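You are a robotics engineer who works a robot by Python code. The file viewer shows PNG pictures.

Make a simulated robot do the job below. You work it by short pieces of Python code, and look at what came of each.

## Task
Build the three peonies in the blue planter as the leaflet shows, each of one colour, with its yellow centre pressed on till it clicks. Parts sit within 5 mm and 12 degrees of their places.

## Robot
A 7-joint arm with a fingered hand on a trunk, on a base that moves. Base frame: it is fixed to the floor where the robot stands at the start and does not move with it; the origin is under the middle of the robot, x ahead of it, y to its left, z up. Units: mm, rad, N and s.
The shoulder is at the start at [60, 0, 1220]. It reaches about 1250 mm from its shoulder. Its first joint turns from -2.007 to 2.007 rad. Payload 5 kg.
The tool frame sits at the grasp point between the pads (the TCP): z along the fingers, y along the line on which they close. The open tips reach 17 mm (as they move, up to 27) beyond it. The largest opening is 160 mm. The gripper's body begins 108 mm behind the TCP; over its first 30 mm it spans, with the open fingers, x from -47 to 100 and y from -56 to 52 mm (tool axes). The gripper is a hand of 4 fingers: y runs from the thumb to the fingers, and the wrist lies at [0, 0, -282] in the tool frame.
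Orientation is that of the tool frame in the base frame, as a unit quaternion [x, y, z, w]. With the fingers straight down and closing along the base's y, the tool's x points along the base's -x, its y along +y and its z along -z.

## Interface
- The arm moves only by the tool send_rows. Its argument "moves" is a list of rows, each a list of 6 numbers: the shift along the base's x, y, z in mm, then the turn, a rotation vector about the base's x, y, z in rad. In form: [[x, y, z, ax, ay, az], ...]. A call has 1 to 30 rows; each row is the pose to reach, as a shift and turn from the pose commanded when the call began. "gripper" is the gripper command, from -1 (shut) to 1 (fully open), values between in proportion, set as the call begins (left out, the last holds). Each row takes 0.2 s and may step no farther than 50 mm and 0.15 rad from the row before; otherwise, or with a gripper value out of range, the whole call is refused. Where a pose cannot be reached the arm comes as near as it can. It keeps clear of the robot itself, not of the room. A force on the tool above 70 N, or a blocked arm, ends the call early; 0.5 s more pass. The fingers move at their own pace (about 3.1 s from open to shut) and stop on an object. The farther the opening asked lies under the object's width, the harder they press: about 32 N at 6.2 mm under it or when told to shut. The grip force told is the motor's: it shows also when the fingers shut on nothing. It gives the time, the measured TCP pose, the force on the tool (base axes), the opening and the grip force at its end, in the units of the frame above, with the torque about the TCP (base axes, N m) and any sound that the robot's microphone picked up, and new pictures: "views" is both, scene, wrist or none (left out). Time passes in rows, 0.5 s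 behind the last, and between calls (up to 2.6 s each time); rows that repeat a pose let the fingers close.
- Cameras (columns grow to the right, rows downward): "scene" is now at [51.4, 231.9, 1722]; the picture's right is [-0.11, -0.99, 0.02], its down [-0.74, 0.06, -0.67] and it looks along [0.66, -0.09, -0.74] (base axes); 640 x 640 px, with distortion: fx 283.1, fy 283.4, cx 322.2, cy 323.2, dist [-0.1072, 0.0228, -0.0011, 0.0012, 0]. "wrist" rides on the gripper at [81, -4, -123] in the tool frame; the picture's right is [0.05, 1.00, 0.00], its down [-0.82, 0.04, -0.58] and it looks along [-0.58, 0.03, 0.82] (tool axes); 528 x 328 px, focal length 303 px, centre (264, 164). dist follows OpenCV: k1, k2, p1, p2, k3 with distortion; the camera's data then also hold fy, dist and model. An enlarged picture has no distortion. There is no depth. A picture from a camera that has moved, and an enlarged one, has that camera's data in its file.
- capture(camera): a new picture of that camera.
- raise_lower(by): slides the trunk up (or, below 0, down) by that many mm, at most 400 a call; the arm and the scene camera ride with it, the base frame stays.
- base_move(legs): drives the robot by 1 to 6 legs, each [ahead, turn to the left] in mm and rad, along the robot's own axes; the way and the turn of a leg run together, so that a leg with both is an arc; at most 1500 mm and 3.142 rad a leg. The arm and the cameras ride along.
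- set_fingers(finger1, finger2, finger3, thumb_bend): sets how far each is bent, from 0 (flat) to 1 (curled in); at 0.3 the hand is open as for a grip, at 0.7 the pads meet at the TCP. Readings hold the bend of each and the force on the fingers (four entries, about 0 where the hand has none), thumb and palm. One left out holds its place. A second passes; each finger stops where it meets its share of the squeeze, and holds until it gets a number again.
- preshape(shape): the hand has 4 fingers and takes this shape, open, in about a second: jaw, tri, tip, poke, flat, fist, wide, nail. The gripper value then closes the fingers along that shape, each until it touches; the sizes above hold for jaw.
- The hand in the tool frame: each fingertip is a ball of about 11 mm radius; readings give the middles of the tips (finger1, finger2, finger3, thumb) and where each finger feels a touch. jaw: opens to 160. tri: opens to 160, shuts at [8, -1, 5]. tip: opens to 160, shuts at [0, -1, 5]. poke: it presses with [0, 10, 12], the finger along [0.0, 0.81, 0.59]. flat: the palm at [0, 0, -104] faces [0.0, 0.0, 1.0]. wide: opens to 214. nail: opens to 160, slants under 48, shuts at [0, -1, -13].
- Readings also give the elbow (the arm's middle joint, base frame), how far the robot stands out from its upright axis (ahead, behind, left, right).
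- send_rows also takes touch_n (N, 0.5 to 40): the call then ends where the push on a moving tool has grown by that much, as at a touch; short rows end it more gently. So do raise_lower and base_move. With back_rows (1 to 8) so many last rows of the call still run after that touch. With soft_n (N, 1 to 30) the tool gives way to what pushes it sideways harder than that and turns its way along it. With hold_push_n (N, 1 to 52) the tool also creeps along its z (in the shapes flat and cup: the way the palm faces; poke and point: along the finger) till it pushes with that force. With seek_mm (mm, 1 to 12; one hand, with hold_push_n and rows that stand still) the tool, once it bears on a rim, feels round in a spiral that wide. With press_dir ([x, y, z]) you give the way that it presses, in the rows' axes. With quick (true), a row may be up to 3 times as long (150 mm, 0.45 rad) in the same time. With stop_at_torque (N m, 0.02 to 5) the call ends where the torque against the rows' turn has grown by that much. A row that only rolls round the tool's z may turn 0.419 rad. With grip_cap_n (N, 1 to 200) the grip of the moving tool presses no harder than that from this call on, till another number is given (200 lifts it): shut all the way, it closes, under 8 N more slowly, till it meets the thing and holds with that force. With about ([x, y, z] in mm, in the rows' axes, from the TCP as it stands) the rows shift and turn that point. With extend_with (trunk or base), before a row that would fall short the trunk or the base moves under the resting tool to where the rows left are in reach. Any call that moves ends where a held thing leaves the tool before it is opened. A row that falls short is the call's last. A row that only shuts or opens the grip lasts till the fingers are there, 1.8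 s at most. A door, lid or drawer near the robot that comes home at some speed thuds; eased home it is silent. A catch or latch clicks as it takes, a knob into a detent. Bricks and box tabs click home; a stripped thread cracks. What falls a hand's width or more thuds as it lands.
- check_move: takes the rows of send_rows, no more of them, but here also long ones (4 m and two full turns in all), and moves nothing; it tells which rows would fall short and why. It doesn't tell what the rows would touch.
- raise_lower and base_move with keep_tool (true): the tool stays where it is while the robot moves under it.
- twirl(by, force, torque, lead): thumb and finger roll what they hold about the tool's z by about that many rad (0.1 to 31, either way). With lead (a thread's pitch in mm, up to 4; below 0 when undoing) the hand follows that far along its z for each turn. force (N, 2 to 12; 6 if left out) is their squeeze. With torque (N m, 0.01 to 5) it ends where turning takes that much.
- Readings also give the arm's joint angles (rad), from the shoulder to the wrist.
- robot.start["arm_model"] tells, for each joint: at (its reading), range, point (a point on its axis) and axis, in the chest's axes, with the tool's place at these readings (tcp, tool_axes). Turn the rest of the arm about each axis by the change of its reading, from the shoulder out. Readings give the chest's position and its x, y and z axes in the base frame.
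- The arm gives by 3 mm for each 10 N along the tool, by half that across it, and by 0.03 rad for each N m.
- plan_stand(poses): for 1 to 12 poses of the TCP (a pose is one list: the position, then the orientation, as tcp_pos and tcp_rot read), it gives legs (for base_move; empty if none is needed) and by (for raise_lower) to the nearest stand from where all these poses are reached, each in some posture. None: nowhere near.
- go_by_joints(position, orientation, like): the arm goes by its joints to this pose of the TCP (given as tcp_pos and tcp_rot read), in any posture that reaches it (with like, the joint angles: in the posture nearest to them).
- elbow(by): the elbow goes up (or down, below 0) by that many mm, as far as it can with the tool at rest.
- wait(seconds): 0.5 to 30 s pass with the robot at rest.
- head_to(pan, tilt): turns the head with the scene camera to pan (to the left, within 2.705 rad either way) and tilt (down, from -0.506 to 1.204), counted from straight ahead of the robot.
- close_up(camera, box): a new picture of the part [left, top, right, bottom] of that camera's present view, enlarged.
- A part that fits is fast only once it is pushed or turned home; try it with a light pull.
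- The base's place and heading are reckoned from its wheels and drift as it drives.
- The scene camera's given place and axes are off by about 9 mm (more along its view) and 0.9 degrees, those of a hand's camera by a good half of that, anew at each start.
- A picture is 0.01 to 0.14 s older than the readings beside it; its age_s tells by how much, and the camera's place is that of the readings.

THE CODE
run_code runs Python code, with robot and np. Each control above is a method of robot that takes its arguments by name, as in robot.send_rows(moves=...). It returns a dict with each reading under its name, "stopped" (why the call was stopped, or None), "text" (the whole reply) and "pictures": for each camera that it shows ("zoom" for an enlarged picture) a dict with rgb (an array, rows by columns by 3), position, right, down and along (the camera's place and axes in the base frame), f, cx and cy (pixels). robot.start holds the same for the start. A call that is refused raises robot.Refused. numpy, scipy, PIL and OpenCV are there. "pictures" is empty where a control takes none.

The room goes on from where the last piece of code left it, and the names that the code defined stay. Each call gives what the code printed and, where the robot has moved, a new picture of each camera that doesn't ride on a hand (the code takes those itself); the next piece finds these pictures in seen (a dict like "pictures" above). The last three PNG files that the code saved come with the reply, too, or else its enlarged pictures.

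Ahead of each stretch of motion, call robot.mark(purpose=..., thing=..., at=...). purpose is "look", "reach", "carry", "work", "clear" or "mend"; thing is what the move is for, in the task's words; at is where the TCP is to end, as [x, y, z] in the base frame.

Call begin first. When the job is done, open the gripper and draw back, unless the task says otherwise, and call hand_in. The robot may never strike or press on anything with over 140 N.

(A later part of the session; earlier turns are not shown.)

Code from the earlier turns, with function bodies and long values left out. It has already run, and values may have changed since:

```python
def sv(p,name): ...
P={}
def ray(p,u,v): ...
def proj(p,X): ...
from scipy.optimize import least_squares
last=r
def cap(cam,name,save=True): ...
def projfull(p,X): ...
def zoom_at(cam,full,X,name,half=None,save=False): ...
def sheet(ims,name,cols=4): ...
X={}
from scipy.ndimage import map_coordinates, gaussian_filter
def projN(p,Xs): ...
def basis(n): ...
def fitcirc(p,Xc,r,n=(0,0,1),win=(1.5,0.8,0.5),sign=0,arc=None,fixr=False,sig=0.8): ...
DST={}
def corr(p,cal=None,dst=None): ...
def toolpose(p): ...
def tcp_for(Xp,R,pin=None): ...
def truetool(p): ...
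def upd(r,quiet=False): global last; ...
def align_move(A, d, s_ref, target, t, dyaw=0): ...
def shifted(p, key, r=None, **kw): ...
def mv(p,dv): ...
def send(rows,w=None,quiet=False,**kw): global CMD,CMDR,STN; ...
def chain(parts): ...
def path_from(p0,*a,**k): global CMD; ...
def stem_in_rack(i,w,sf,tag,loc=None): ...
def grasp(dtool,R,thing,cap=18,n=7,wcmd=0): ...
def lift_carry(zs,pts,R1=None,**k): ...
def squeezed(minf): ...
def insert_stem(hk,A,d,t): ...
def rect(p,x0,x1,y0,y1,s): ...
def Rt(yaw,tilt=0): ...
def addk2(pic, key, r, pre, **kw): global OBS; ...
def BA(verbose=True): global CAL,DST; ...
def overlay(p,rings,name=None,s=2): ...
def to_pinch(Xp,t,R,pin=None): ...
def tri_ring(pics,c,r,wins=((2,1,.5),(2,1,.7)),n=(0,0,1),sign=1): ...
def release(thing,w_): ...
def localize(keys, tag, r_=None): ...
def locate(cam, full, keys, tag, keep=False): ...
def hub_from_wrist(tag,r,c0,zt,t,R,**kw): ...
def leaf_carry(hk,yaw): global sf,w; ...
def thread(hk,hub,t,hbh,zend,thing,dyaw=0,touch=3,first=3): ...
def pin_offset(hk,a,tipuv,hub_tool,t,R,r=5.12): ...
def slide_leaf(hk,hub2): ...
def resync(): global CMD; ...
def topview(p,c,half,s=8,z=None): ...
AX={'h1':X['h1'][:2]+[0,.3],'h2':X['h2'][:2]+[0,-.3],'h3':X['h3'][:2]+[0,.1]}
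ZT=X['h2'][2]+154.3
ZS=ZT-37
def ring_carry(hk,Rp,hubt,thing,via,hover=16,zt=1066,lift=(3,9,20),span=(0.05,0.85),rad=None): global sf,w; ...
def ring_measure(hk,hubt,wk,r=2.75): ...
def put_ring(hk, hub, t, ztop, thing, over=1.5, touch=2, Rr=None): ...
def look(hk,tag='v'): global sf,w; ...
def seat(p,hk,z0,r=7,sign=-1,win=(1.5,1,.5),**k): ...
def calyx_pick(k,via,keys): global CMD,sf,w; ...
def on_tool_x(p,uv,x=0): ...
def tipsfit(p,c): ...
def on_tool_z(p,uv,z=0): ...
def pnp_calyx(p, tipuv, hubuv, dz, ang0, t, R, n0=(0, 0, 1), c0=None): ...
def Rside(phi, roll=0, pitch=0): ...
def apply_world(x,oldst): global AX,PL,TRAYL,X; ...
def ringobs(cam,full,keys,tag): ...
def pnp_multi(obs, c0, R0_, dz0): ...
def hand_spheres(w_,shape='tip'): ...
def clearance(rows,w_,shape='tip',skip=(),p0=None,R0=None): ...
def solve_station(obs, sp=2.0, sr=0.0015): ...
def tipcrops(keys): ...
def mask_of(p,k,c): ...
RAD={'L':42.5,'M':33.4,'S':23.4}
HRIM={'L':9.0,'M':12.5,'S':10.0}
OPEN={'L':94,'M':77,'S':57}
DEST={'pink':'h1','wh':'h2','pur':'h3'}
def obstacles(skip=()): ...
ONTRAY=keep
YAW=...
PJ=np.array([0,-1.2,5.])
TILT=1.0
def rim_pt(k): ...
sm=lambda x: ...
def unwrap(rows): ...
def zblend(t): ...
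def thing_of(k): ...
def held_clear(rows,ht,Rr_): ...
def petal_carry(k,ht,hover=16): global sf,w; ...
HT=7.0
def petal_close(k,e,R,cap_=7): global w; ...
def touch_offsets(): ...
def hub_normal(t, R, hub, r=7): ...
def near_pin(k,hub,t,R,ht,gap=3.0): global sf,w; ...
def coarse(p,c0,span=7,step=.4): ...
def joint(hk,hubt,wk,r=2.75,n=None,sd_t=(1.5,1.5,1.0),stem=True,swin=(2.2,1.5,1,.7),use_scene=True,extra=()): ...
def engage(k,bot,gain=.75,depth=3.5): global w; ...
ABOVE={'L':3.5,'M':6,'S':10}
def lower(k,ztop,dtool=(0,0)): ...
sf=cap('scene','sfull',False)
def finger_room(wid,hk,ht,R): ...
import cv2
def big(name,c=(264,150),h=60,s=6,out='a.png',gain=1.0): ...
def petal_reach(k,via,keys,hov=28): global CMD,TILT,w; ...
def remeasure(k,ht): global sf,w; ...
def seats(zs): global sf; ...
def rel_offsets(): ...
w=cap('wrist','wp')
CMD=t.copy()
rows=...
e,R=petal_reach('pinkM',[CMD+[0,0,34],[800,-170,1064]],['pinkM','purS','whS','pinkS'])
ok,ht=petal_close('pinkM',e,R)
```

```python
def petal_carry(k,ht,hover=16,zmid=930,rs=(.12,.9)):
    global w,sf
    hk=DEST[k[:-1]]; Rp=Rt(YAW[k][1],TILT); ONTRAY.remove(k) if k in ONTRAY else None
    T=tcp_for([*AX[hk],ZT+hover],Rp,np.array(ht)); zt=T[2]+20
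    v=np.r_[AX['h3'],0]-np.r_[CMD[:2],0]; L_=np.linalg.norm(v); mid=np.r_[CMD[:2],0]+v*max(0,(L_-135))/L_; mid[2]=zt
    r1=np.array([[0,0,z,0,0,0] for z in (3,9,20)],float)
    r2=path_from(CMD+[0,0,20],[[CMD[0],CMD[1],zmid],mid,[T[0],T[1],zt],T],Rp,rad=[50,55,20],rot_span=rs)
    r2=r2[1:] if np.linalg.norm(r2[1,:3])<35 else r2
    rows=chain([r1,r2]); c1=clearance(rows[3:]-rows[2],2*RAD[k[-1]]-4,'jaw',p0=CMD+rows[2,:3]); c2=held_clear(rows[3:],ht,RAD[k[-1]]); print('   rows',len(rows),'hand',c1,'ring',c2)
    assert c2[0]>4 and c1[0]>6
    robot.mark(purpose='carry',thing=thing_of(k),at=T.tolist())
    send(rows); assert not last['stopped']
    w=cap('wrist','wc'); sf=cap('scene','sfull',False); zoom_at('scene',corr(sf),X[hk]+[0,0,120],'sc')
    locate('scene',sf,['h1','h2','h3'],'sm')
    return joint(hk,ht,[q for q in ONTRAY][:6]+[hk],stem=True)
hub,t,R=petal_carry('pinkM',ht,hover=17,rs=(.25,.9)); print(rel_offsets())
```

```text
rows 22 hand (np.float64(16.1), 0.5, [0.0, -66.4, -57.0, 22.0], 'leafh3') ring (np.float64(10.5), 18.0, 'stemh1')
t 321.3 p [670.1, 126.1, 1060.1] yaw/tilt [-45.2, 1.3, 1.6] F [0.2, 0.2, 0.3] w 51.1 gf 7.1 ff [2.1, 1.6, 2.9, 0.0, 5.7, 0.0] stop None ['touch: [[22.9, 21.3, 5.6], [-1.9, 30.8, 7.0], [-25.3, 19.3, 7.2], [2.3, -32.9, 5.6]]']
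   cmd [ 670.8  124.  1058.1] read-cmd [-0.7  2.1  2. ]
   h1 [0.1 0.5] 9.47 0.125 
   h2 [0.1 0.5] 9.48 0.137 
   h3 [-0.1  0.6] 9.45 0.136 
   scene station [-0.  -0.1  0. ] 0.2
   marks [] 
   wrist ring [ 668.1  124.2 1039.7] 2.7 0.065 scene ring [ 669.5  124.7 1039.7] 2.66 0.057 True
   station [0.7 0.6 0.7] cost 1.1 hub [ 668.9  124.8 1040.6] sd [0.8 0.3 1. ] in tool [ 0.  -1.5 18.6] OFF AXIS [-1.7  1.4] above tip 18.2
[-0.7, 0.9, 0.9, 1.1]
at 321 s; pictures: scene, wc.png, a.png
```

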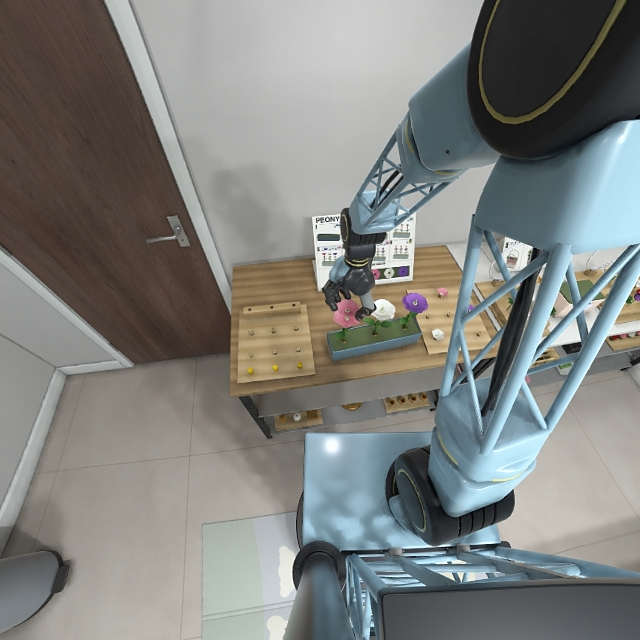

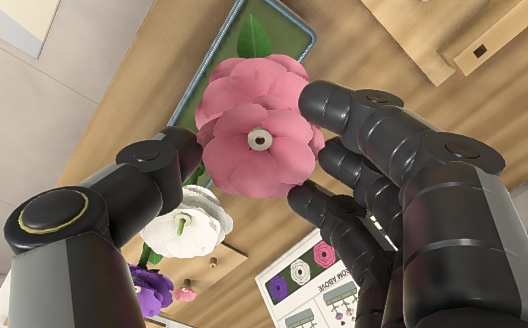

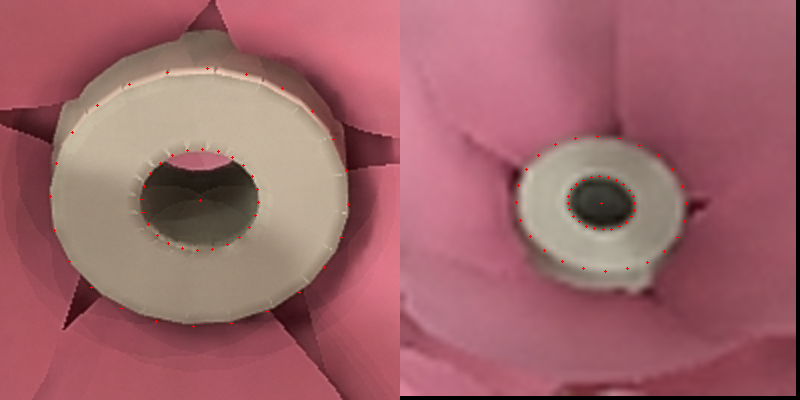

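```python
W=corr(w)
a=corr(zoom_at('wrist',W,np.r_[AX['h2'],ZT-6],'lm1')); b=corr(zoom_at('wrist',W,X['pinkS'],'lm2'))
def mark_(p,Xs):
    im=p['rgb'].copy()
    for x in Xs:
        u,v=proj(p,x); cv2.circle(im,(int(round(u)),int(round(v))),1,(255,0,0),-1)
    return im
sheet([mark_(a,[np.r_[AX['h2'],ZT],np.r_[AX['h2'],ZS+20]]),mark_(b,[X['pinkS']])],'b.png',2)
print(proj(a,np.r_[AX['h2'],ZT]),proj(b,X['pinkS']))
```

```text
[255.6 198.3] [264.1 163.8]
at 321 s; pictures: b.png
```

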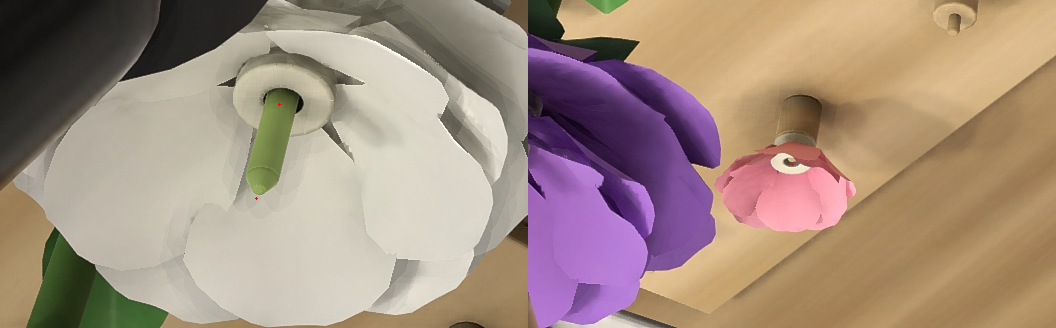

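```python
from scipy import ndimage as ndi
def pin_tip(hk,W,zl=5.5):
    g=np.r_[AX[hk],ZT]; u,v=projfull(W,g)
    if not(8<u<520 and 8<v<320): return None
    nm='pt_'+hk; p=corr(zoom_at('wrist',W,g,nm)); im=p['rgb'].astype(float)
    im=np.stack([gaussian_filter(im[...,c],.7) for c in range(3)],-1); s_=im.sum(-1)+1
    m=((im[...,1]-im[...,2])/s_>.10)&((im[...,1]-im[...,0])/s_>.015)
    a=np.array(proj(p,g)); b=np.array(proj(p,g-[0,0,zl])); d=(a-b)/np.linalg.norm(a-b); n=np.array([-d[1],d[0]]); sc=p['f']/np.linalg.norm(g-p['position'])
    yy,xx=np.mgrid[:m.shape[0],:m.shape[1]]; al=(xx-a[0])*d[0]+(yy-a[1])*d[1]; la=(xx-a[0])*n[0]+(yy-a[1])*n[1]
    m&=(np.abs(la)<5*sc)&(al>-8*sc)&(al<4*sc); m=ndi.binary_opening(m,iterations=1)
    lab,nl=ndi.label(m)
    if nl==0: return None
    m=lab==1+np.argmax([(lab==i+1).sum() for i in range(nl)])
    ext=np.sort(al[m])[-4]; band=m&(al<ext-3.0*sc)&(al>ext-5*sc)
    if band.sum()<10: return None
    wd=(np.percentile(la[band],99)-np.percentile(la[band],1))/sc
    if abs(wd-4.2)>.7: print('   pin width',hk,wd); return None
    q=a+d*(ext-.55*sc)+n*la[band].mean(); print('   pin',hk,'width',round(wd,1),'off mm',((q-a)/sc).round(1))
    return (g,nm,q[0],q[1])
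def pins(hk,zl=5.5):
    DST.pop(('wrist',w['st']),None); W=corr(w)
    return [q for q in (pin_tip(h,W) for h in AX if h!=hk and h in PINS) if q is not None]
PINS=['h1','h2','h3']
hub,t,R=joint('h1',ht,[],extra=pins('h1'))
```

```text
pin h2 width 4.5 off mm [-0.5 -1.9]
   marks [] 
   wrist ring [ 668.1  124.2 1039.7] 2.7 0.062 scene ring [ 669.5  124.7 1039.7] 2.66 0.057 True
   station [0.4 0.6 1.4] cost 3.4 hub [ 668.7  124.7 1041.1] sd [0.5 0.3 0.8] in tool [-0.1 -1.5 18.8] OFF AXIS [-1.9  1.3] above tip 18.8
at 321 s; pictures: a.png
```

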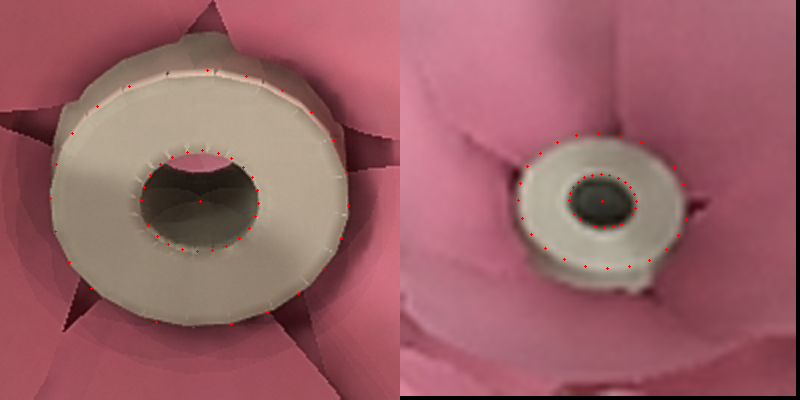

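```python
def remeasure(k,ht):
    global w,sf
    hk=DEST[k[:-1]]
    w=cap('wrist','wc',False); sf=cap('scene','sfull',False); zoom_at('scene',corr(sf),X[hk]+[0,0,120],'sc')
    locate('scene',sf,['h1','h2','h3'],'sm')
    hub2,t,R=joint(hk,np.array(ht),[q for q in ONTRAY][:6],sd_t=(.8,.8,.7),extra=pins(hk)); n_=hub_normal(t,R,hub2); bot=hub2-HT*n_
    print('   BOTTOM OFF',bot[:2]-AX[hk],'gap',round(bot[2]-ZT,1)); return hub2,bot,t,R
def near_pin(k,hub,t,R,ht,gap=3.0):
    hk=DEST[k[:-1]]; n_=hub_normal(t,R,hub); bot=hub-HT*n_; off=AX[hk]-bot[:2]; dz=ZT+gap-bot[2]
    robot.mark(purpose='carry',thing=thing_of(k),at=(CMD+[*off,dz]).tolist())
    send([[*(off*.7),dz*.45,0,0,0],[*off,dz,0,0,0]]); print('   offsets',rel_offsets())
    return remeasure(k,R.T@(hub-t))
hub,bot,t,R=near_pin('pinkM',hub,t,R,ht)
```

```text
hub tilt [ 0.1 -1.8] radii [7.03, 2.67]
t 322.1 p [672.4, 124.1, 1049.8] yaw/tilt [-45.2, 1.3, 1.7] F [0.9, 0.8, -0.5] w 51.1 gf 6.7 ff [2.3, 1.7, 3.0, 0.0, 5.7, 0.1] stop None ['touch: [[23.0, 21.3, 5.0], [-1.4, 30.9, 5.2], [-24.6, 18.7, 6.8], [1.5, -32.8, 4.9]]']
   cmd [ 672.8  122.5 1049.4] read-cmd [-0.4  1.6  0.4]
   offsets [-1.3, -0.9, 0.5, 0.4]
   h1 [0.  0.5] 9.49 0.115 
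   h2 [0.  0.5] 9.54 0.157 
   h3 [0.  0.6] 9.45 0.128 
   scene station [-0.  -0.1  0. ] 0.1
   pin h2 width 4.6 off mm [-0.4 -1.2]
   marks [] 
   wrist ring [ 670.9  122.1 1031.9] 2.71 0.059 scene ring [ 671.6  122.5 1031.9] 2.67 0.045 True
   station [0.3 0.4 0.6] cost 2.2 hub [ 671.3  122.5 1032.5] sd [0.5 0.3 0.6] in tool [-0.1 -1.5 18.8] OFF AXIS [ 0.7 -0.9] above tip 10.1
   hub tilt [ 0.4 -2.2] radii [7.05, 2.69]
   BOTTOM OFF [ 0.6 -0.7] gap 3.1
at 322 s; pictures: scene, a.png
```

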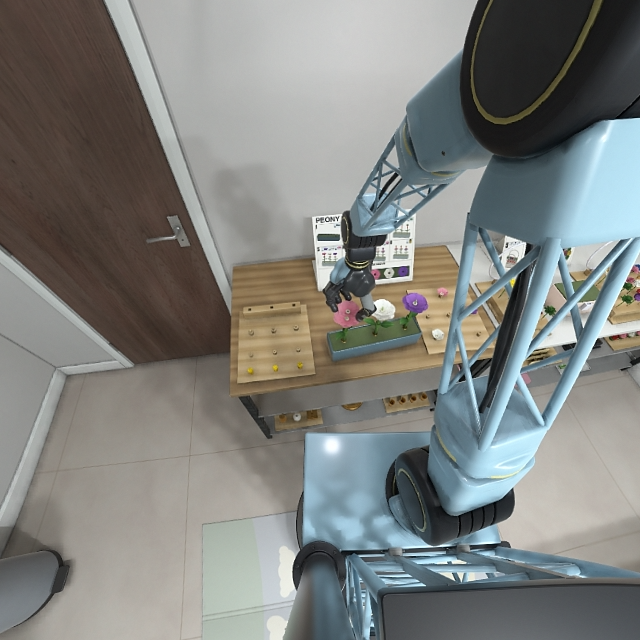

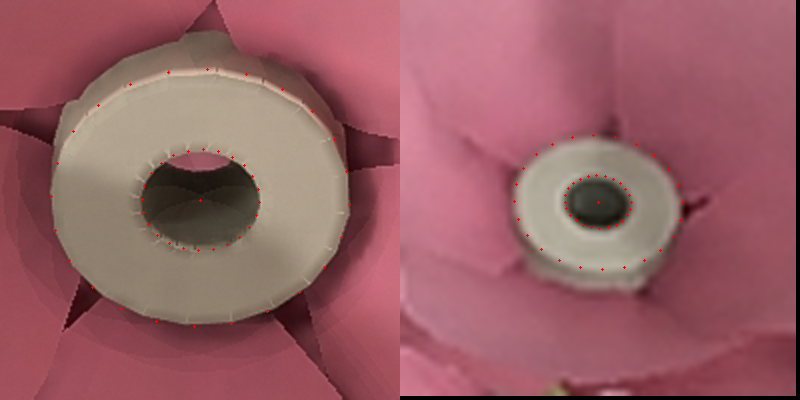

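```python
ztop=engage('pinkM',bot,depth=4.5); print(ztop-ZT,rel_offsets())
```

```text
t 323.3 p [671.6, 123.0, 1043.9] yaw/tilt [-45.2, 1.4, 1.5] F [-0.8, -0.8, 0.7] w 50.9 gf 6.8 ff [2.2, 1.5, 3.1, 0.1, 5.6, 0.0] stop None ['touch: [[23.6, 21.6, 5.2], [-1.8, 30.9, 6.6], [-24.8, 18.6, 7.3], [2.1, -33.8, 5.2]]']
   cmd [ 672.3  123.  1041.8] read-cmd [-0.7  0.   2.1]
   offsets [-1.0, 0.4, 1.1, 1.2]
2.4999904513906586 [-1.1, 0.5, 1.0, 0.7]
at 323 s; pictures: scene, wez.png
```

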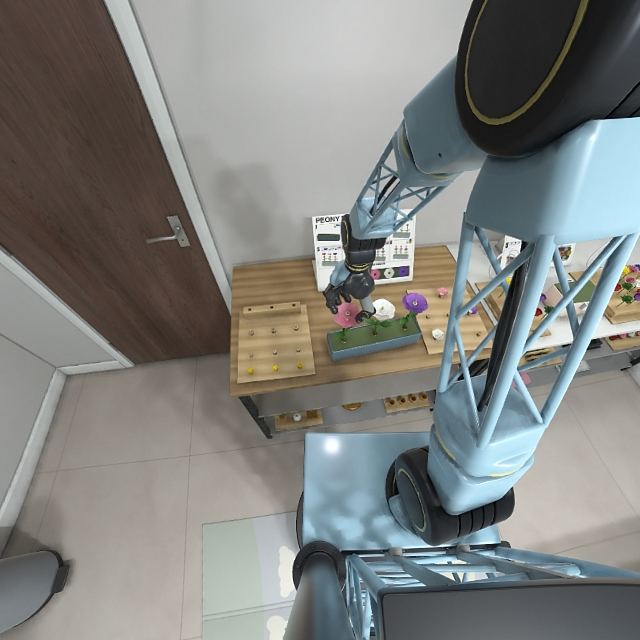

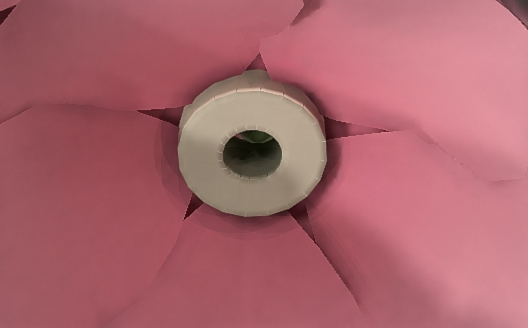

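```python
ABOVE['M']=7
lower('pinkM',ztop+0.8,(0.2,0.3))
```

```text
t 324.6 p [671.8, 122.8, 1029.9] yaw/tilt [-45.2, 1.4, 1.5] F [-0.4, 1.0, -0.9] w 50.9 gf 7.1 ff [2.3, 1.7, 3.1, 0.0, 5.5, 0.0] stop None ['touch: [[23.0, 21.1, 5.3], [-2.1, 30.4, 5.9], [-24.9, 19.3, 6.8], [2.6, -32.7, 5.3]]']
   cmd [ 672.4  123.3 1029.5] read-cmd [-0.6 -0.5  0.4]
   offsets [-0.9, -0.3, 0.6, 1.3]
   cam tool [ 671.2  122.8 1029.6]
at 325 s; pictures: scene, b.png
```

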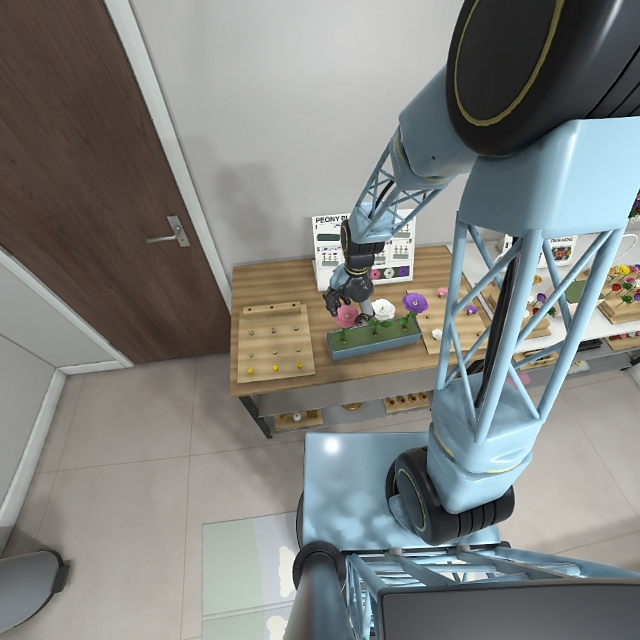

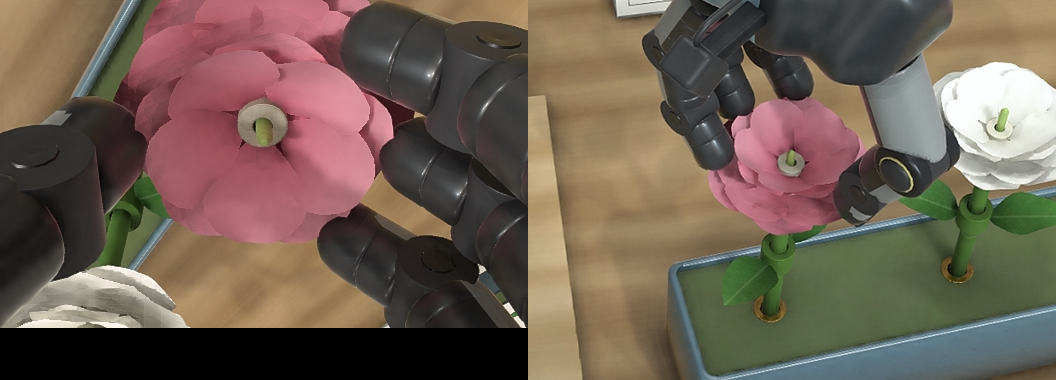

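```python
release(thing_of('pinkM'),OPEN['M'])
look('h1'); seats({'h1':20,'h2':20,'h3':20})
ims=[zoom_at('scene',corr(sf),X[k],'q_'+k)['rgb'][220:420,220:420] for k in ('purS','pinkS','whS')]
sheet([cv2.resize(i,None,fx=2,fy=2,interpolation=cv2.INTER_CUBIC) for i in ims],'a.png',3)
```

```text
t 326.4 p [671.7, 122.8, 1030.0] yaw/tilt [-45.2, 1.4, 1.5] F [-0.6, -0.1, -0.1] w 79.4 gf 0.0 ff [0.0, 0.0, 0.0, 0.0, 0.0, 0.0] stop None ['mean force: [0.13, 0.07, -0.17]']
   cmd [ 672.4  123.3 1029.5] read-cmd [-0.7 -0.5  0.5]
   cam tool [ 671.1  122.7 1029.7]
   h1 [0.1 0.6] 9.51 0.132 
   h2 [0.3 0.6] 9.45 0.138 
   h3 [-0.   0.6] 9.47 0.134 
   scene station [-0.  -0.1 -0. ] 0.4
  ring z 1005.0 above shoulder 19.6 r 6.89 e 0.13 side 0.2
  ring z 1004.7 above shoulder 19.4 r 6.65 e 0.1 side 0.4
  ring z 1005.6 above shoulder 20.2 r 6.96 e 0.09 side 0.9
at 326 s; pictures: scene, b.png, a.png
```

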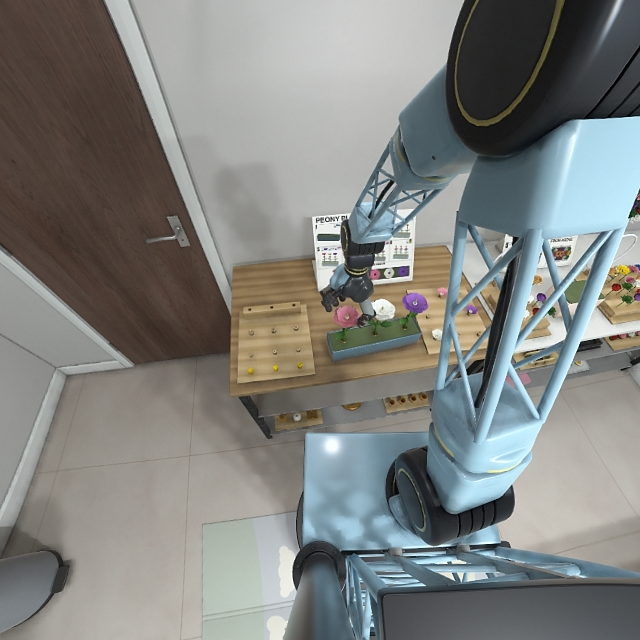

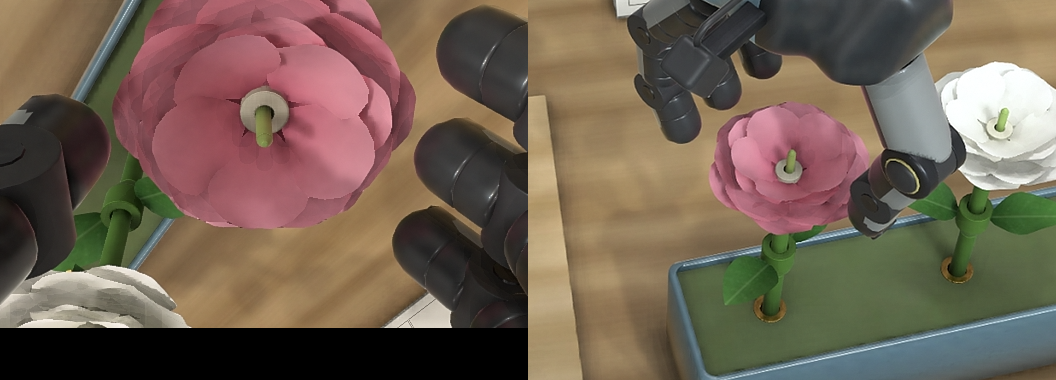

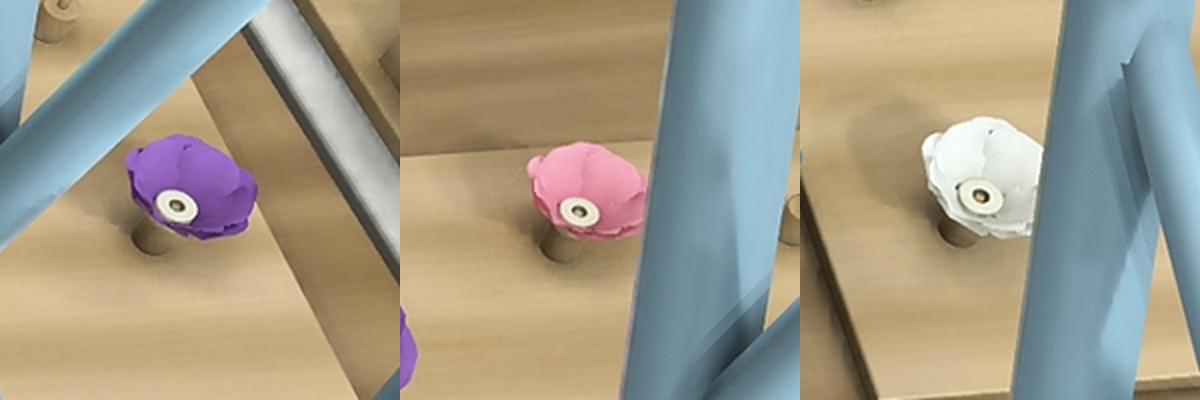

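```python
e,R=petal_reach('purS',[CMD+[0,0,34],[775,-230,1064]],['purS','pinkS','whS'])
```

```text
rows 19 (np.float64(26.3), 17.0, [0.0, -52.7, 4.0, 12.0], 'purS')
t 330.6 p [829.5, -396.9, 872.2] yaw/tilt [-64.8, 2.0, 1.3] F [-1.2, -0.2, -0.5] w 78.0 gf 0.1 ff [0.0, 0.0, 0.0, 0.0, 0.0, 0.0] stop None []
   cmd [ 830.4 -398.7  872.3] read-cmd [-0.9  1.8 -0.1]
   purS [-0.5  0.6] 2.76 0.014 
   pinkS [-0.1  0.4] 2.76 0.01 
   whS [-1.5  0.3] 2.84 0.225 DROPPED
   wrist station [ 0.3 -0.4 -0.1] 0.5
   tool [ 829.6 -396.7  871. ] -cmd [-0.9  2.  -1.3]
   to go [  0.9  -2.  -27.2]
t 331.9 p [831.4, -400.0, 843.9] yaw/tilt [-64.7, 2.0, 1.3] F [0.1, -0.8, 0.5] w 55.4 gf 0.1 ff [0.2, 0.0, 0.1, 0.0, 0.0, 0.1] stop None []
   cmd [ 830.4 -398.7  843.8] read-cmd [ 1.  -1.3  0.1]
   purS [-1.  -0.5] 2.75 0.013 
   pinkS [-0.9 -0.8] 2.76 0.009 
   whS [-1.1  0.1] 2.9 0.204 DROPPED
   wrist station [0.8 0.6 0.1] 0.8
   tool [ 831.1 -399.1  843.7] -cmd [ 0.6 -0.4 -0. ]
   LEFT [ 0.6 -0.4 -0.5]
at 332 s; pictures: scene, wp.png
```

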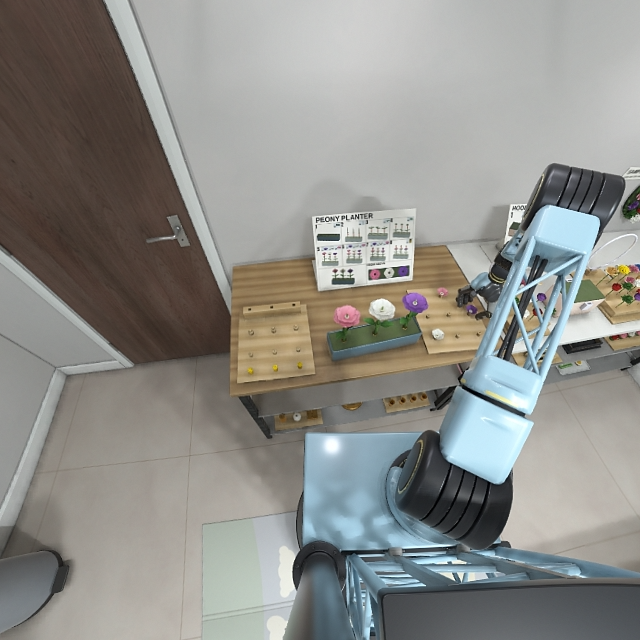

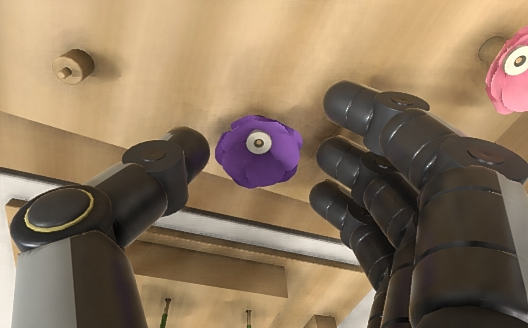

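```python
ok,ht=petal_close('purS',e,R,cap_=6); print(ok,rel_offsets())
```

```text
t 333.2 p [831.3, -400.0, 843.9] yaw/tilt [-64.7, 2.2, 1.3] F [-0.6, -0.4, 0.1] w 33.5 gf 0.0 ff [0.0, 0.2, 0.1, 0.0, 0.3, 0.0] stop None ['mean force: [-0.26, 0.01, -0.27]', 'touch: [-, -, -, [1.6, -20.8, 0.6]]']
   cmd [ 831.1 -399.1  843.7] read-cmd [ 0.2 -0.9  0.2]
t 333.7 p [831.4, -400.0, 843.9] yaw/tilt [-64.7, 2.2, 1.3] F [-0.1, 0.3, -0.1] w 27.8 gf 0.1 ff [0.3, 0.4, 0.0, 0.0, 0.6, 0.0] stop None ['mean force: [0.04, -0.09, -0.04]', 'touch: [[22.7, 9.1, 3.4], -, -, [-0.2, -22.1, -0.1]]']
t 334.2 p [831.5, -399.8, 843.9] yaw/tilt [-64.7, 2.2, 1.3] F [0.3, 0.4, 0.0] w 26.0 gf 3.3 ff [0.4, 1.5, 0.1, 0.0, 1.2, 0.0] stop None ['mean force: [0.33, 0.68, -0.38]', 'touch: [[22.6, 7.9, 2.8], [-0.9, 21.6, 4.6], -, [0.7, -21.6, -3.1]]']
t 334.7 p [831.7, -399.9, 844.0] yaw/tilt [-64.7, 2.2, 1.3] F [0.8, 0.0, 0.2] w 24.3 gf 3.0 ff [0.4, 1.5, 0.4, 0.0, 0.8, 0.0] stop None ['mean force: [1.1, 0.52, 0.62]', 'touch: [[23.7, 6.9, 1.1], [-0.9, 21.9, 4.6], -, [1.3, -21.7, -3.1]]']
   tips [[30.1, 12.4, 6.2], [-0.1, 30.6, 7.3], [-29.6, 8.6, 6.1], [0.5, -29.2, 5.0]]
   hub in tool [-1.4 -1.9 14.5] 2.72
False [-5.1, -2.7, None, -8.1]
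at 335 s; pictures: scene, wg.png
```

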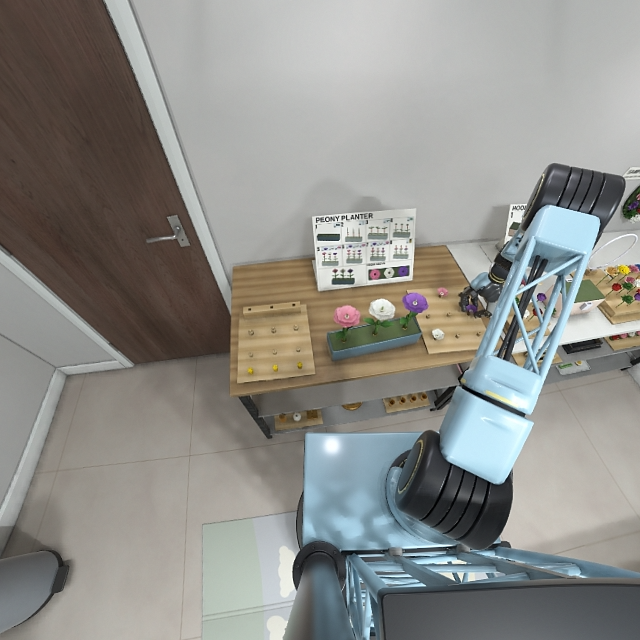

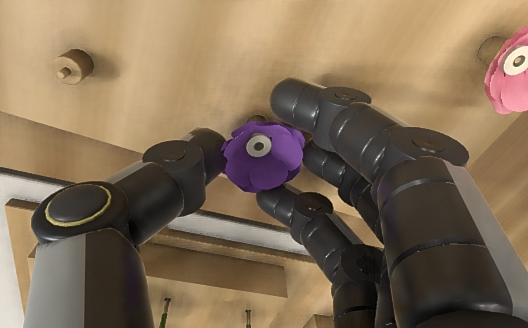

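```python
HRIM['S']=13.5
dd=R@np.array([0.5,-0.4,-4.0]); robot.mark(purpose='mend',thing=thing_of('purS'),at=(CMD+dd).tolist())
send([[0]*6,[0]*6,[0]*6,[*dd,0,0,0]],w=50)
w=cap('wrist','wp'); t,R=locate('wrist',w,['purS','pinkS'],'wp'); CMD=t.copy(); e=to_pinch(rim_pt('purS'),zblend(t),R,PJ); print('   LEFT',e)
sv(P['wp_purS'],'a.png')
```

```text
t 337.0 p [830.5, -399.1, 849.0] yaw/tilt [-64.7, 2.2, 1.2] F [0.4, 0.0, 0.0] w 50.5 gf 0.0 ff [0.0, 0.1, 0.0, 0.0, 0.1, 0.1] stop None []
   cmd [ 830.3 -398.9  847.7] read-cmd [ 0.2 -0.2  1.3]
   purS [-1.2 -0.1] 2.76 0.011 
   pinkS [-0.5 -0.8] 2.77 0.012 
   wrist station [0.8 0.5 0.1] 2.3
   tool [ 830.2 -399.4  849.3] -cmd [-0.1 -0.5  1.6]
   LEFT [0.6 0.5 1.4]
at 337 s; pictures: scene, wp.png, a.png
```

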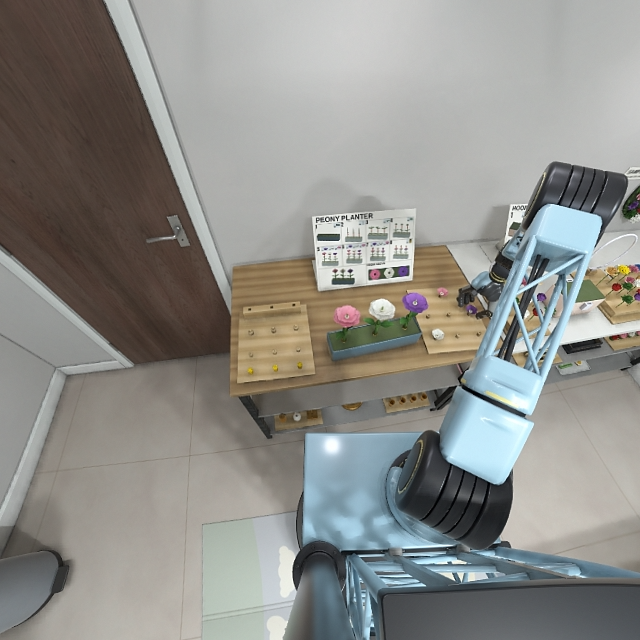

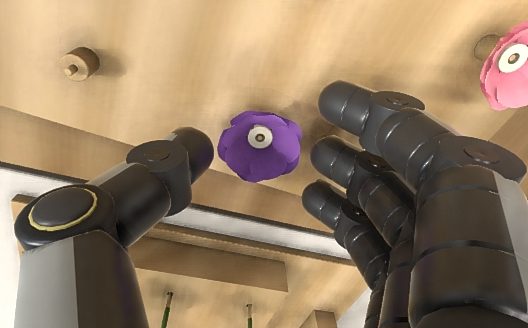

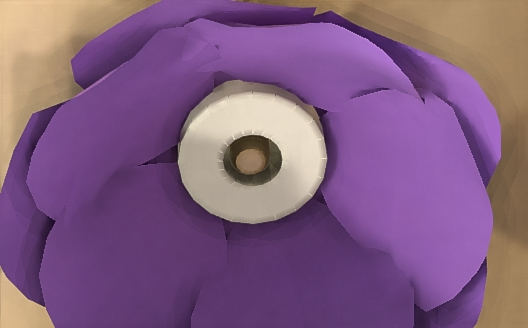

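```python
HRIM['S']=13.1
e=to_pinch(rim_pt('purS'),zblend(t),R,PJ); print(e)
dd=R@e; robot.mark(purpose='reach',thing=thing_of('purS'),at=(CMD+dd).tolist())
send([[*dd,0,0,0]])
w=cap('wrist','wp'); t,R=locate('wrist',w,['purS','pinkS'],'wp'); CMD=t.copy(); e=to_pinch(rim_pt('purS'),zblend(t),R,PJ); print('   LEFT',e)
```

```text
[0.6 0.4 1.8]
t 337.6 p [831.3, -399.5, 847.3] yaw/tilt [-64.7, 2.0, 1.3] F [0.4, 0.2, 0.6] w 50.5 gf 0.1 ff [0.1, 0.0, 0.1, 0.1, 0.1, 0.0] stop None []
   cmd [ 830.4 -398.7  847.5] read-cmd [ 0.9 -0.8 -0.2]
   purS [0.4 1.7] 2.74 0.012 
   pinkS [0.5 0.5] 2.75 0.01 
   wrist station [-0.8 -0.8  0.8] 2.6
   tool [ 831.  -399.7  846.4] -cmd [ 0.6 -1.  -1.1]
   LEFT [ 1.1 -0.1 -0.6]
at 338 s; pictures: scene, wp.png
```

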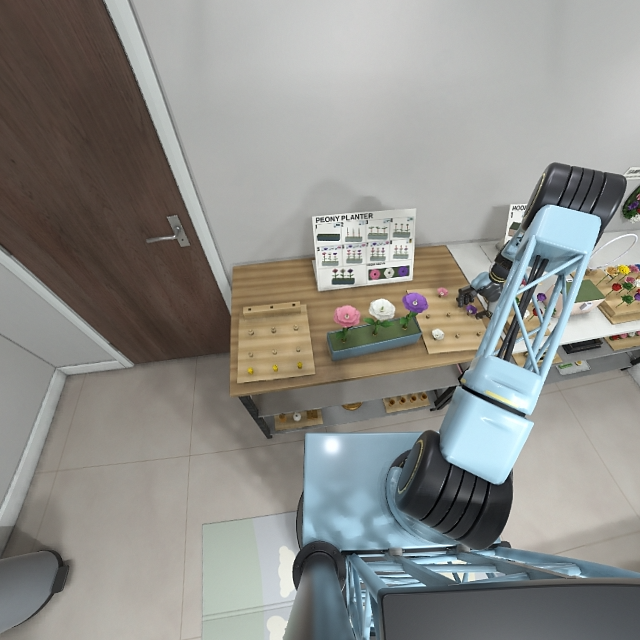

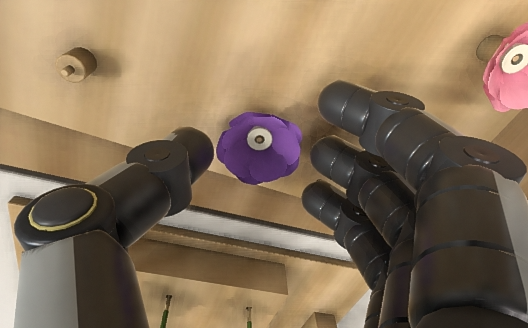

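```python
ok,ht=petal_close('purS',e,R,cap_=6); print(ok,rel_offsets())
```

```text
t 338.7 p [831.2, -399.5, 847.6] yaw/tilt [-64.7, 2.1, 1.4] F [0.1, 0.8, -0.1] w 37.0 gf 0.0 ff [0.0, 0.1, 0.0, 0.0, 0.4, 0.1] stop None ['mean force: [-0.27, -0.19, 0.47]', 'touch: [-, -, -, [1.3, -21.9, 4.8]]']
   cmd [ 831.  -399.7  846.4] read-cmd [0.2 0.2 1.2]
t 339.2 p [831.2, -399.5, 847.6] yaw/tilt [-64.7, 2.1, 1.4] F [-0.4, -0.5, 0.3] w 32.2 gf 0.1 ff [0.2, 0.2, 0.0, 0.1, 0.5, 0.0] stop None ['mean force: [-0.3, 0.18, 0.38]', 'touch: [-, -, -, [1.3, -21.8, 5.2]]']
t 339.8 p [831.2, -399.5, 847.5] yaw/tilt [-64.7, 2.1, 1.4] F [1.4, 0.0, -0.2] w 28.8 gf 5.4 ff [0.3, 0.1, 0.1, 0.1, 0.4, 0.0] stop None ['mean force: [0.17, -0.01, 0.01]', 'touch: [-, -, -, [2.0, -22.9, 4.3]]']
   tips [[30.4, 15.1, 6.4], [0.1, 31.5, 6.7], [-29.7, 7.7, 7.1], [0.0, -35.1, 3.5]]
   hub in tool [ 0.5 -1.2 17.3] 2.77
True [None, None, None, 0.8]
at 340 s; pictures: scene, wg.png
```

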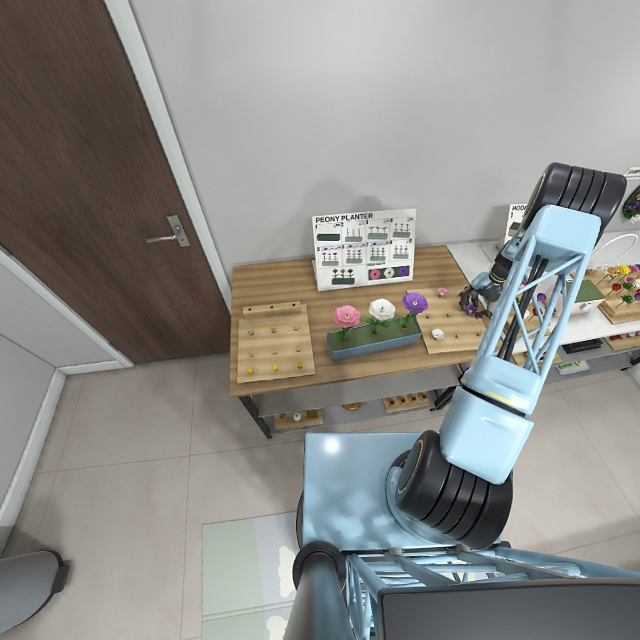

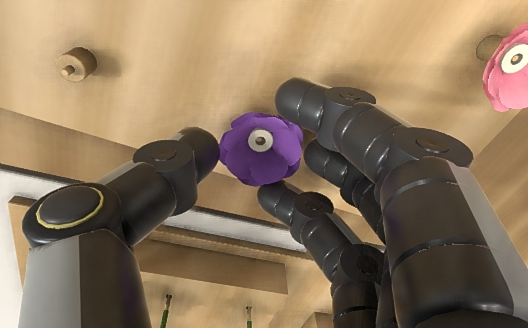

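```python
upd(robot.wait(seconds=0.7)); print(rel_offsets(),last['fingertips'])
w=cap('wrist','wg'); zoom_at('wrist',corr(w),X['purS']+[0,0,8],'wgz2',half=80,save=True)
```

```text
t 340.5 p [831.2, -399.4, 847.5] yaw/tilt [-64.7, 2.1, 1.4] F [0.2, -0.3, -0.4] w 29.0 gf 4.2 ff [1.9, 1.3, 0.0, 0.0, 3.4, 0.0] stop None ['mean force: [-0.25, -0.19, 0.1]', 'touch: [[22.5, 7.1, 7.0], [-1.4, 23.4, 7.4], -, [1.5, -22.3, 4.5]]']
[-0.3, 1.6, None, 0.5] [[30.4, 13.3, 7.3], [-0.4, 31.6, 5.8], [-29.5, 9.5, 6.4], [0.0, -33.6, 4.0]]
at 340 s; pictures: scene, wg.png, wgz2.png
```

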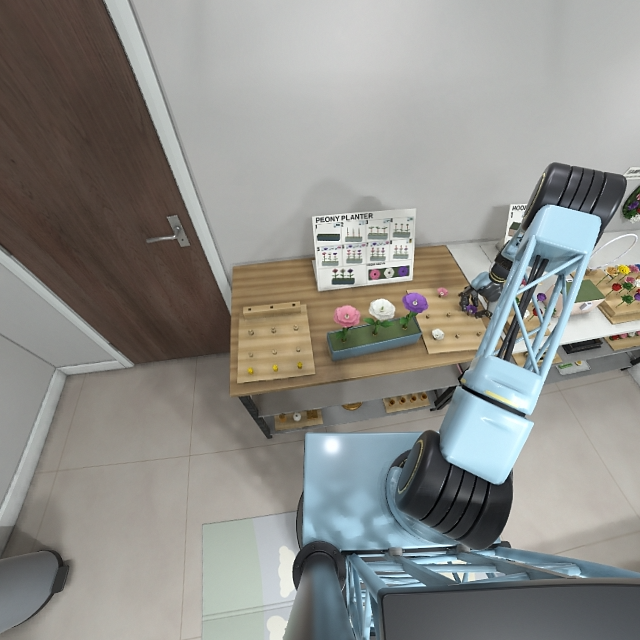

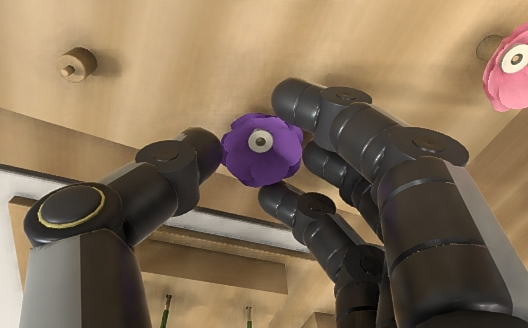

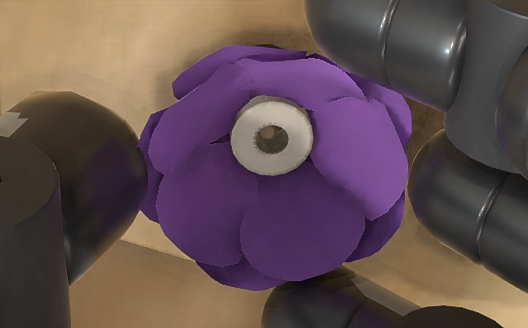

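```python
def hub_tool_size():
    # hub in the tool frame from its size in the wrist picture
    global w
    w=cap('wrist','wg',False); W=corr(w); t,R=truetool(w); h0=t+R@np.array(ht); a=corr(zoom_at('wrist',W,h0,'wm_hub'))
    c,r_,e_=fitcirc(a,coarse(a,h0,4,.25)[0],2.75,sign=1,win=(.8,.5)); c2,r2,e2=fitcirc(a,c,7.0,sign=-1,win=(.6,.4))
    print('   radii',round(r_,3),round(r2,3),'in tool',R.T@(c-t)); return c,t,R
c,t,R=hub_tool_size(); pos=corr(w)['position']; ht=R.T@(pos+(c-pos)*(1-0.8/140)-t); print(ht)
_pc=petal_carry
def petal_carry(k,ht,hover=16,zmid=930,rs=(.12,.9)):
    global w,sf
    hk=DEST[k[:-1]]; Rp=Rt(YAW[k][1],TILT); ONTRAY.remove(k) if k in ONTRAY else None
    T=tcp_for([*AX[hk],ZT+hover],Rp,np.array(ht)); zt=T[2]+20
    v=np.r_[AX['h3'],0]-np.r_[CMD[:2],0]; L_=np.linalg.norm(v); mid=np.r_[CMD[:2],0]+v*max(0,(L_-135))/L_; mid[2]=zt
    r1=np.array([[0,0,z,0,0,0] for z in (3,9,20)],float)
    r2=path_from(CMD+[0,0,20],[[CMD[0],CMD[1],zmid],mid,[T[0],T[1],zt],T],Rp,rad=[50,55,20],rot_span=rs)
    r2=r2[1:] if np.linalg.norm(r2[1,:3])<35 else r2
    rows=chain([r1,r2]); c1=clearance(rows[3:]-rows[2],2*RAD[k[-1]]-4,'jaw',p0=CMD+rows[2,:3]); c2=held_clear(rows[3:],ht,RAD[k[-1]]); print('   rows',len(rows),'hand',c1,'ring',c2)
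    assert c2[0]>4 and c1[0]>6
    robot.mark(purpose='carry',thing=thing_of(k),at=T.tolist())
    send(rows); assert not last['stopped']
    w=cap('wrist','wc'); sf=cap('scene','sfull',False); zoom_at('scene',corr(sf),X[hk]+[0,0,120],'sc')
    locate('scene',sf,['h1','h2','h3'],'sm')
    return joint(hk,ht,[q for q in ONTRAY][:6]+[hk],extra=pins(hk))
hub,t,R=petal_carry('purS',ht,hover=17); print(rel_offsets(),last['fingertips'])
```

```text
radii 2.793 7.118 in tool [ 0.  -1.1 17.3]
[ 0.5 -1.2 16.4]
   rows 15 hand (np.float64(31.2), 12.0, [0.0, -34.4, 4.0, 12.0], 'stemh3') ring (np.float64(10.5), 11.0, 'stemh3')
t 343.8 p [725.2, -99.6, 1056.0] yaw/tilt [-56.9, 1.9, 1.3] F [0.8, -0.1, -0.5] w 26.0 gf 3.8 ff [1.9, 1.6, 0.2, 0.0, 3.6, 0.0] stop None ['touch: [[23.9, 5.7, 8.8], [-0.6, 21.9, 8.6], [-20.8, 6.5, 6.8], [1.7, -22.7, 4.1]]']
   cmd [ 725.9 -100.3 1055.8] read-cmd [-0.7  0.7  0.2]
   h1 [0.1 0.6] 9.49 0.127 
   h2 [0.3 0.7] 9.5 0.136 
   h3 [0.1 0.6] 9.55 0.149 
   scene station [-0.  -0.1  0. ] 0.3
   marks [] 
   wrist ring [ 723.4 -100.1 1039.4] 2.77 0.06 scene ring [ 722.1  -98.  1039.4] 2.67 0.132 True
   station [-0.3  1.4 -0.9] cost 2.2 hub [ 723.2  -98.7 1038.3] sd [0.8 0.5 1. ] in tool [ 0.8 -1.8 16.7] OFF AXIS [-2.   1.4] above tip 15.9
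[2.1, 2.5, 0.9, 0.1] [[30.2, 11.0, 6.7], [0.3, 30.4, 6.1], [-30.2, 7.5, 5.9], [0.0, -33.6, 4.0]]
at 344 s; pictures: scene, wc.png, a.png
```

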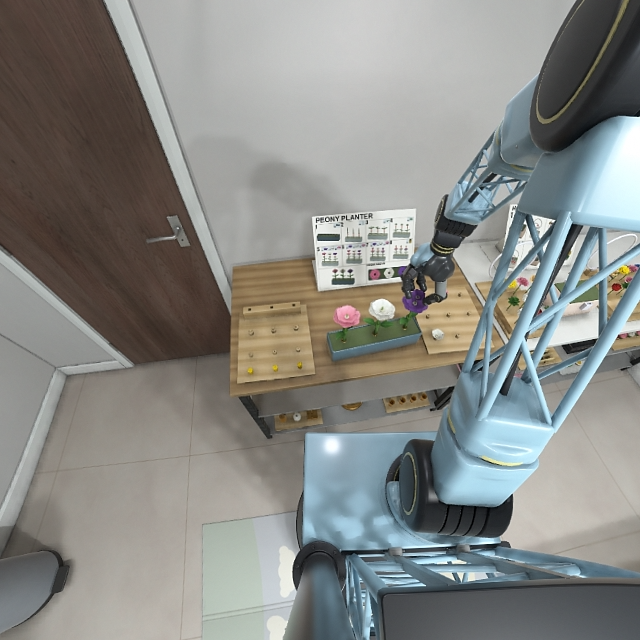

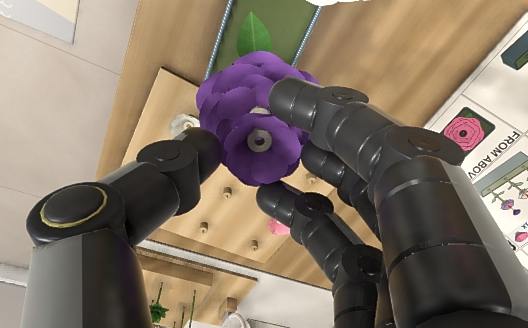

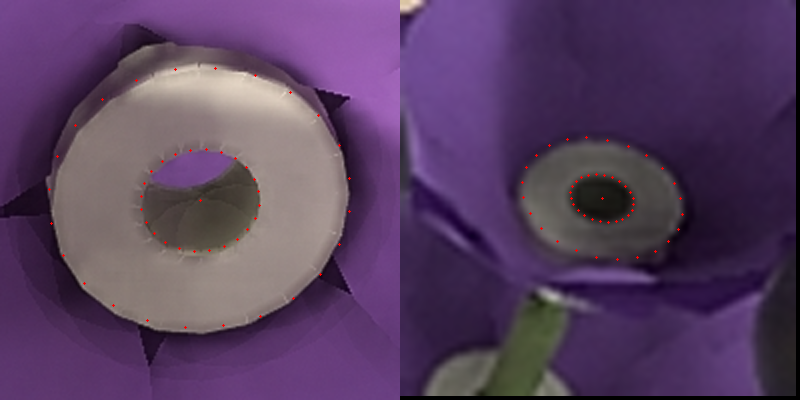

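```python
def hub_pose(hub,n0=(0,0,1.),show=True,name='wm_hub'):
    a=corr(P[name]); im=a['rgb'].astype(float); im=np.stack([gaussian_filter(im[...,c],.8) for c in range(3)],-1); o=a['position']
    vd=(hub-o)/np.linalg.norm(hub-o); c=hub.copy(); n_=np.array(n0,float); ri,ro=2.75,7.0
    for it,wd in enumerate((1.0,.7,.45,.3)):
        e1,e2,n_=basis(n_); th=np.linspace(0,2*np.pi,120,endpoint=False); D=np.cos(th)[:,None]*e1+np.sin(th)[:,None]*e2
        away=vd-(vd@n_)*n_; away/=np.linalg.norm(away); ca=D@away; pts=[]
        for kind,r0,dz,sel,ww in ((0,ri,0,ca>-2,min(wd,.5)),(1,ro,0,ca>-.15,min(wd,.6)),(2,ri,HT,ca>.80,wd)):
            rs=np.linspace(r0-ww,r0+ww,41); uv=projN(a,c-dz*n_+D[sel][:,None]*rs[None,:,None])
            val=np.stack([map_coordinates(im[...,k],[uv[...,1],uv[...,0]],order=1,mode='nearest') for k in range(3)],-1)
            g=np.linalg.norm(np.gradient(val,axis=1),axis=-1); i=g.argmax(1)
            for j in range(len(i)):
                if 0<i[j]<40 and g[j,i[j]]/(rs[1]-rs[0])>25: pts.append((ray(a,*uv[j,i[j]])[1],kind,uv[j,i[j]]))
        Dd=np.array([q[0] for q in pts]); kd=np.array([q[1] for q in pts])
        def f(x):
            nn=np.r_[x[2:4],1]; nn/=np.linalg.norm(nn); d_=hub+[x[0],x[1],0]-o; cc=o+d_-(kd==2)[:,None]*HT*nn*x[4]/7
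            Q=o+Dd*((((cc-o)@nn))/(Dd@nn))[:,None]
            return np.linalg.norm(Q-cc,axis=1)-np.where(kd==1,x[4],x[5])
        s_=least_squares(f,[*(c-hub)[:2],*(n_[:2]/n_[2]),ro,ri],loss='cauchy',f_scale=.05,x_scale=[1,1,.05,.05,1,1]); x=s_.x
        n_=np.r_[x[2:4],1]; n_/=np.linalg.norm(n_); c=hub+[x[0],x[1],0]; ro,ri=x[4:]
    print('   hub tilt',np.degrees(n_[:2]).round(1),'radii',x[4:].round(2).tolist(),'n',[int((kd==q).sum()) for q in range(3)],'res',np.median(np.abs(s_.fun)).round(3))
    if show:
        I=cv2.resize(a['rgb'],None,fx=2,fy=2,interpolation=cv2.INTER_CUBIC)
        e1,e2,_=basis(n_)
        for r0,dz in ((ri,0),(ro,0),(ri,HT*ro/7)):
            for t_ in np.arange(0,6.28,.15):
                u,v=proj(a,c-dz*n_+r0*(np.cos(t_)*e1+np.sin(t_)*e2)); cv2.circle(I,(int(round(2*u+.5)),int(round(2*v+.5))),1,(255,0,0) if dz==0 else (0,255,255),-1)
        from PIL import Image; Image.fromarray(I[120:540,310:750]).save('b.png')
    return c,n_
c,n_=hub_pose(hub); print(c-hub, R.T@n_)
```

```text
hub tilt [2.  5.3] radii [6.89, 2.73] n [119, 66, 24] res 0.022
[ 0.1 -0.1  0. ] [ 0.1  0.1 -1. ]
at 344 s; pictures: b.png
```

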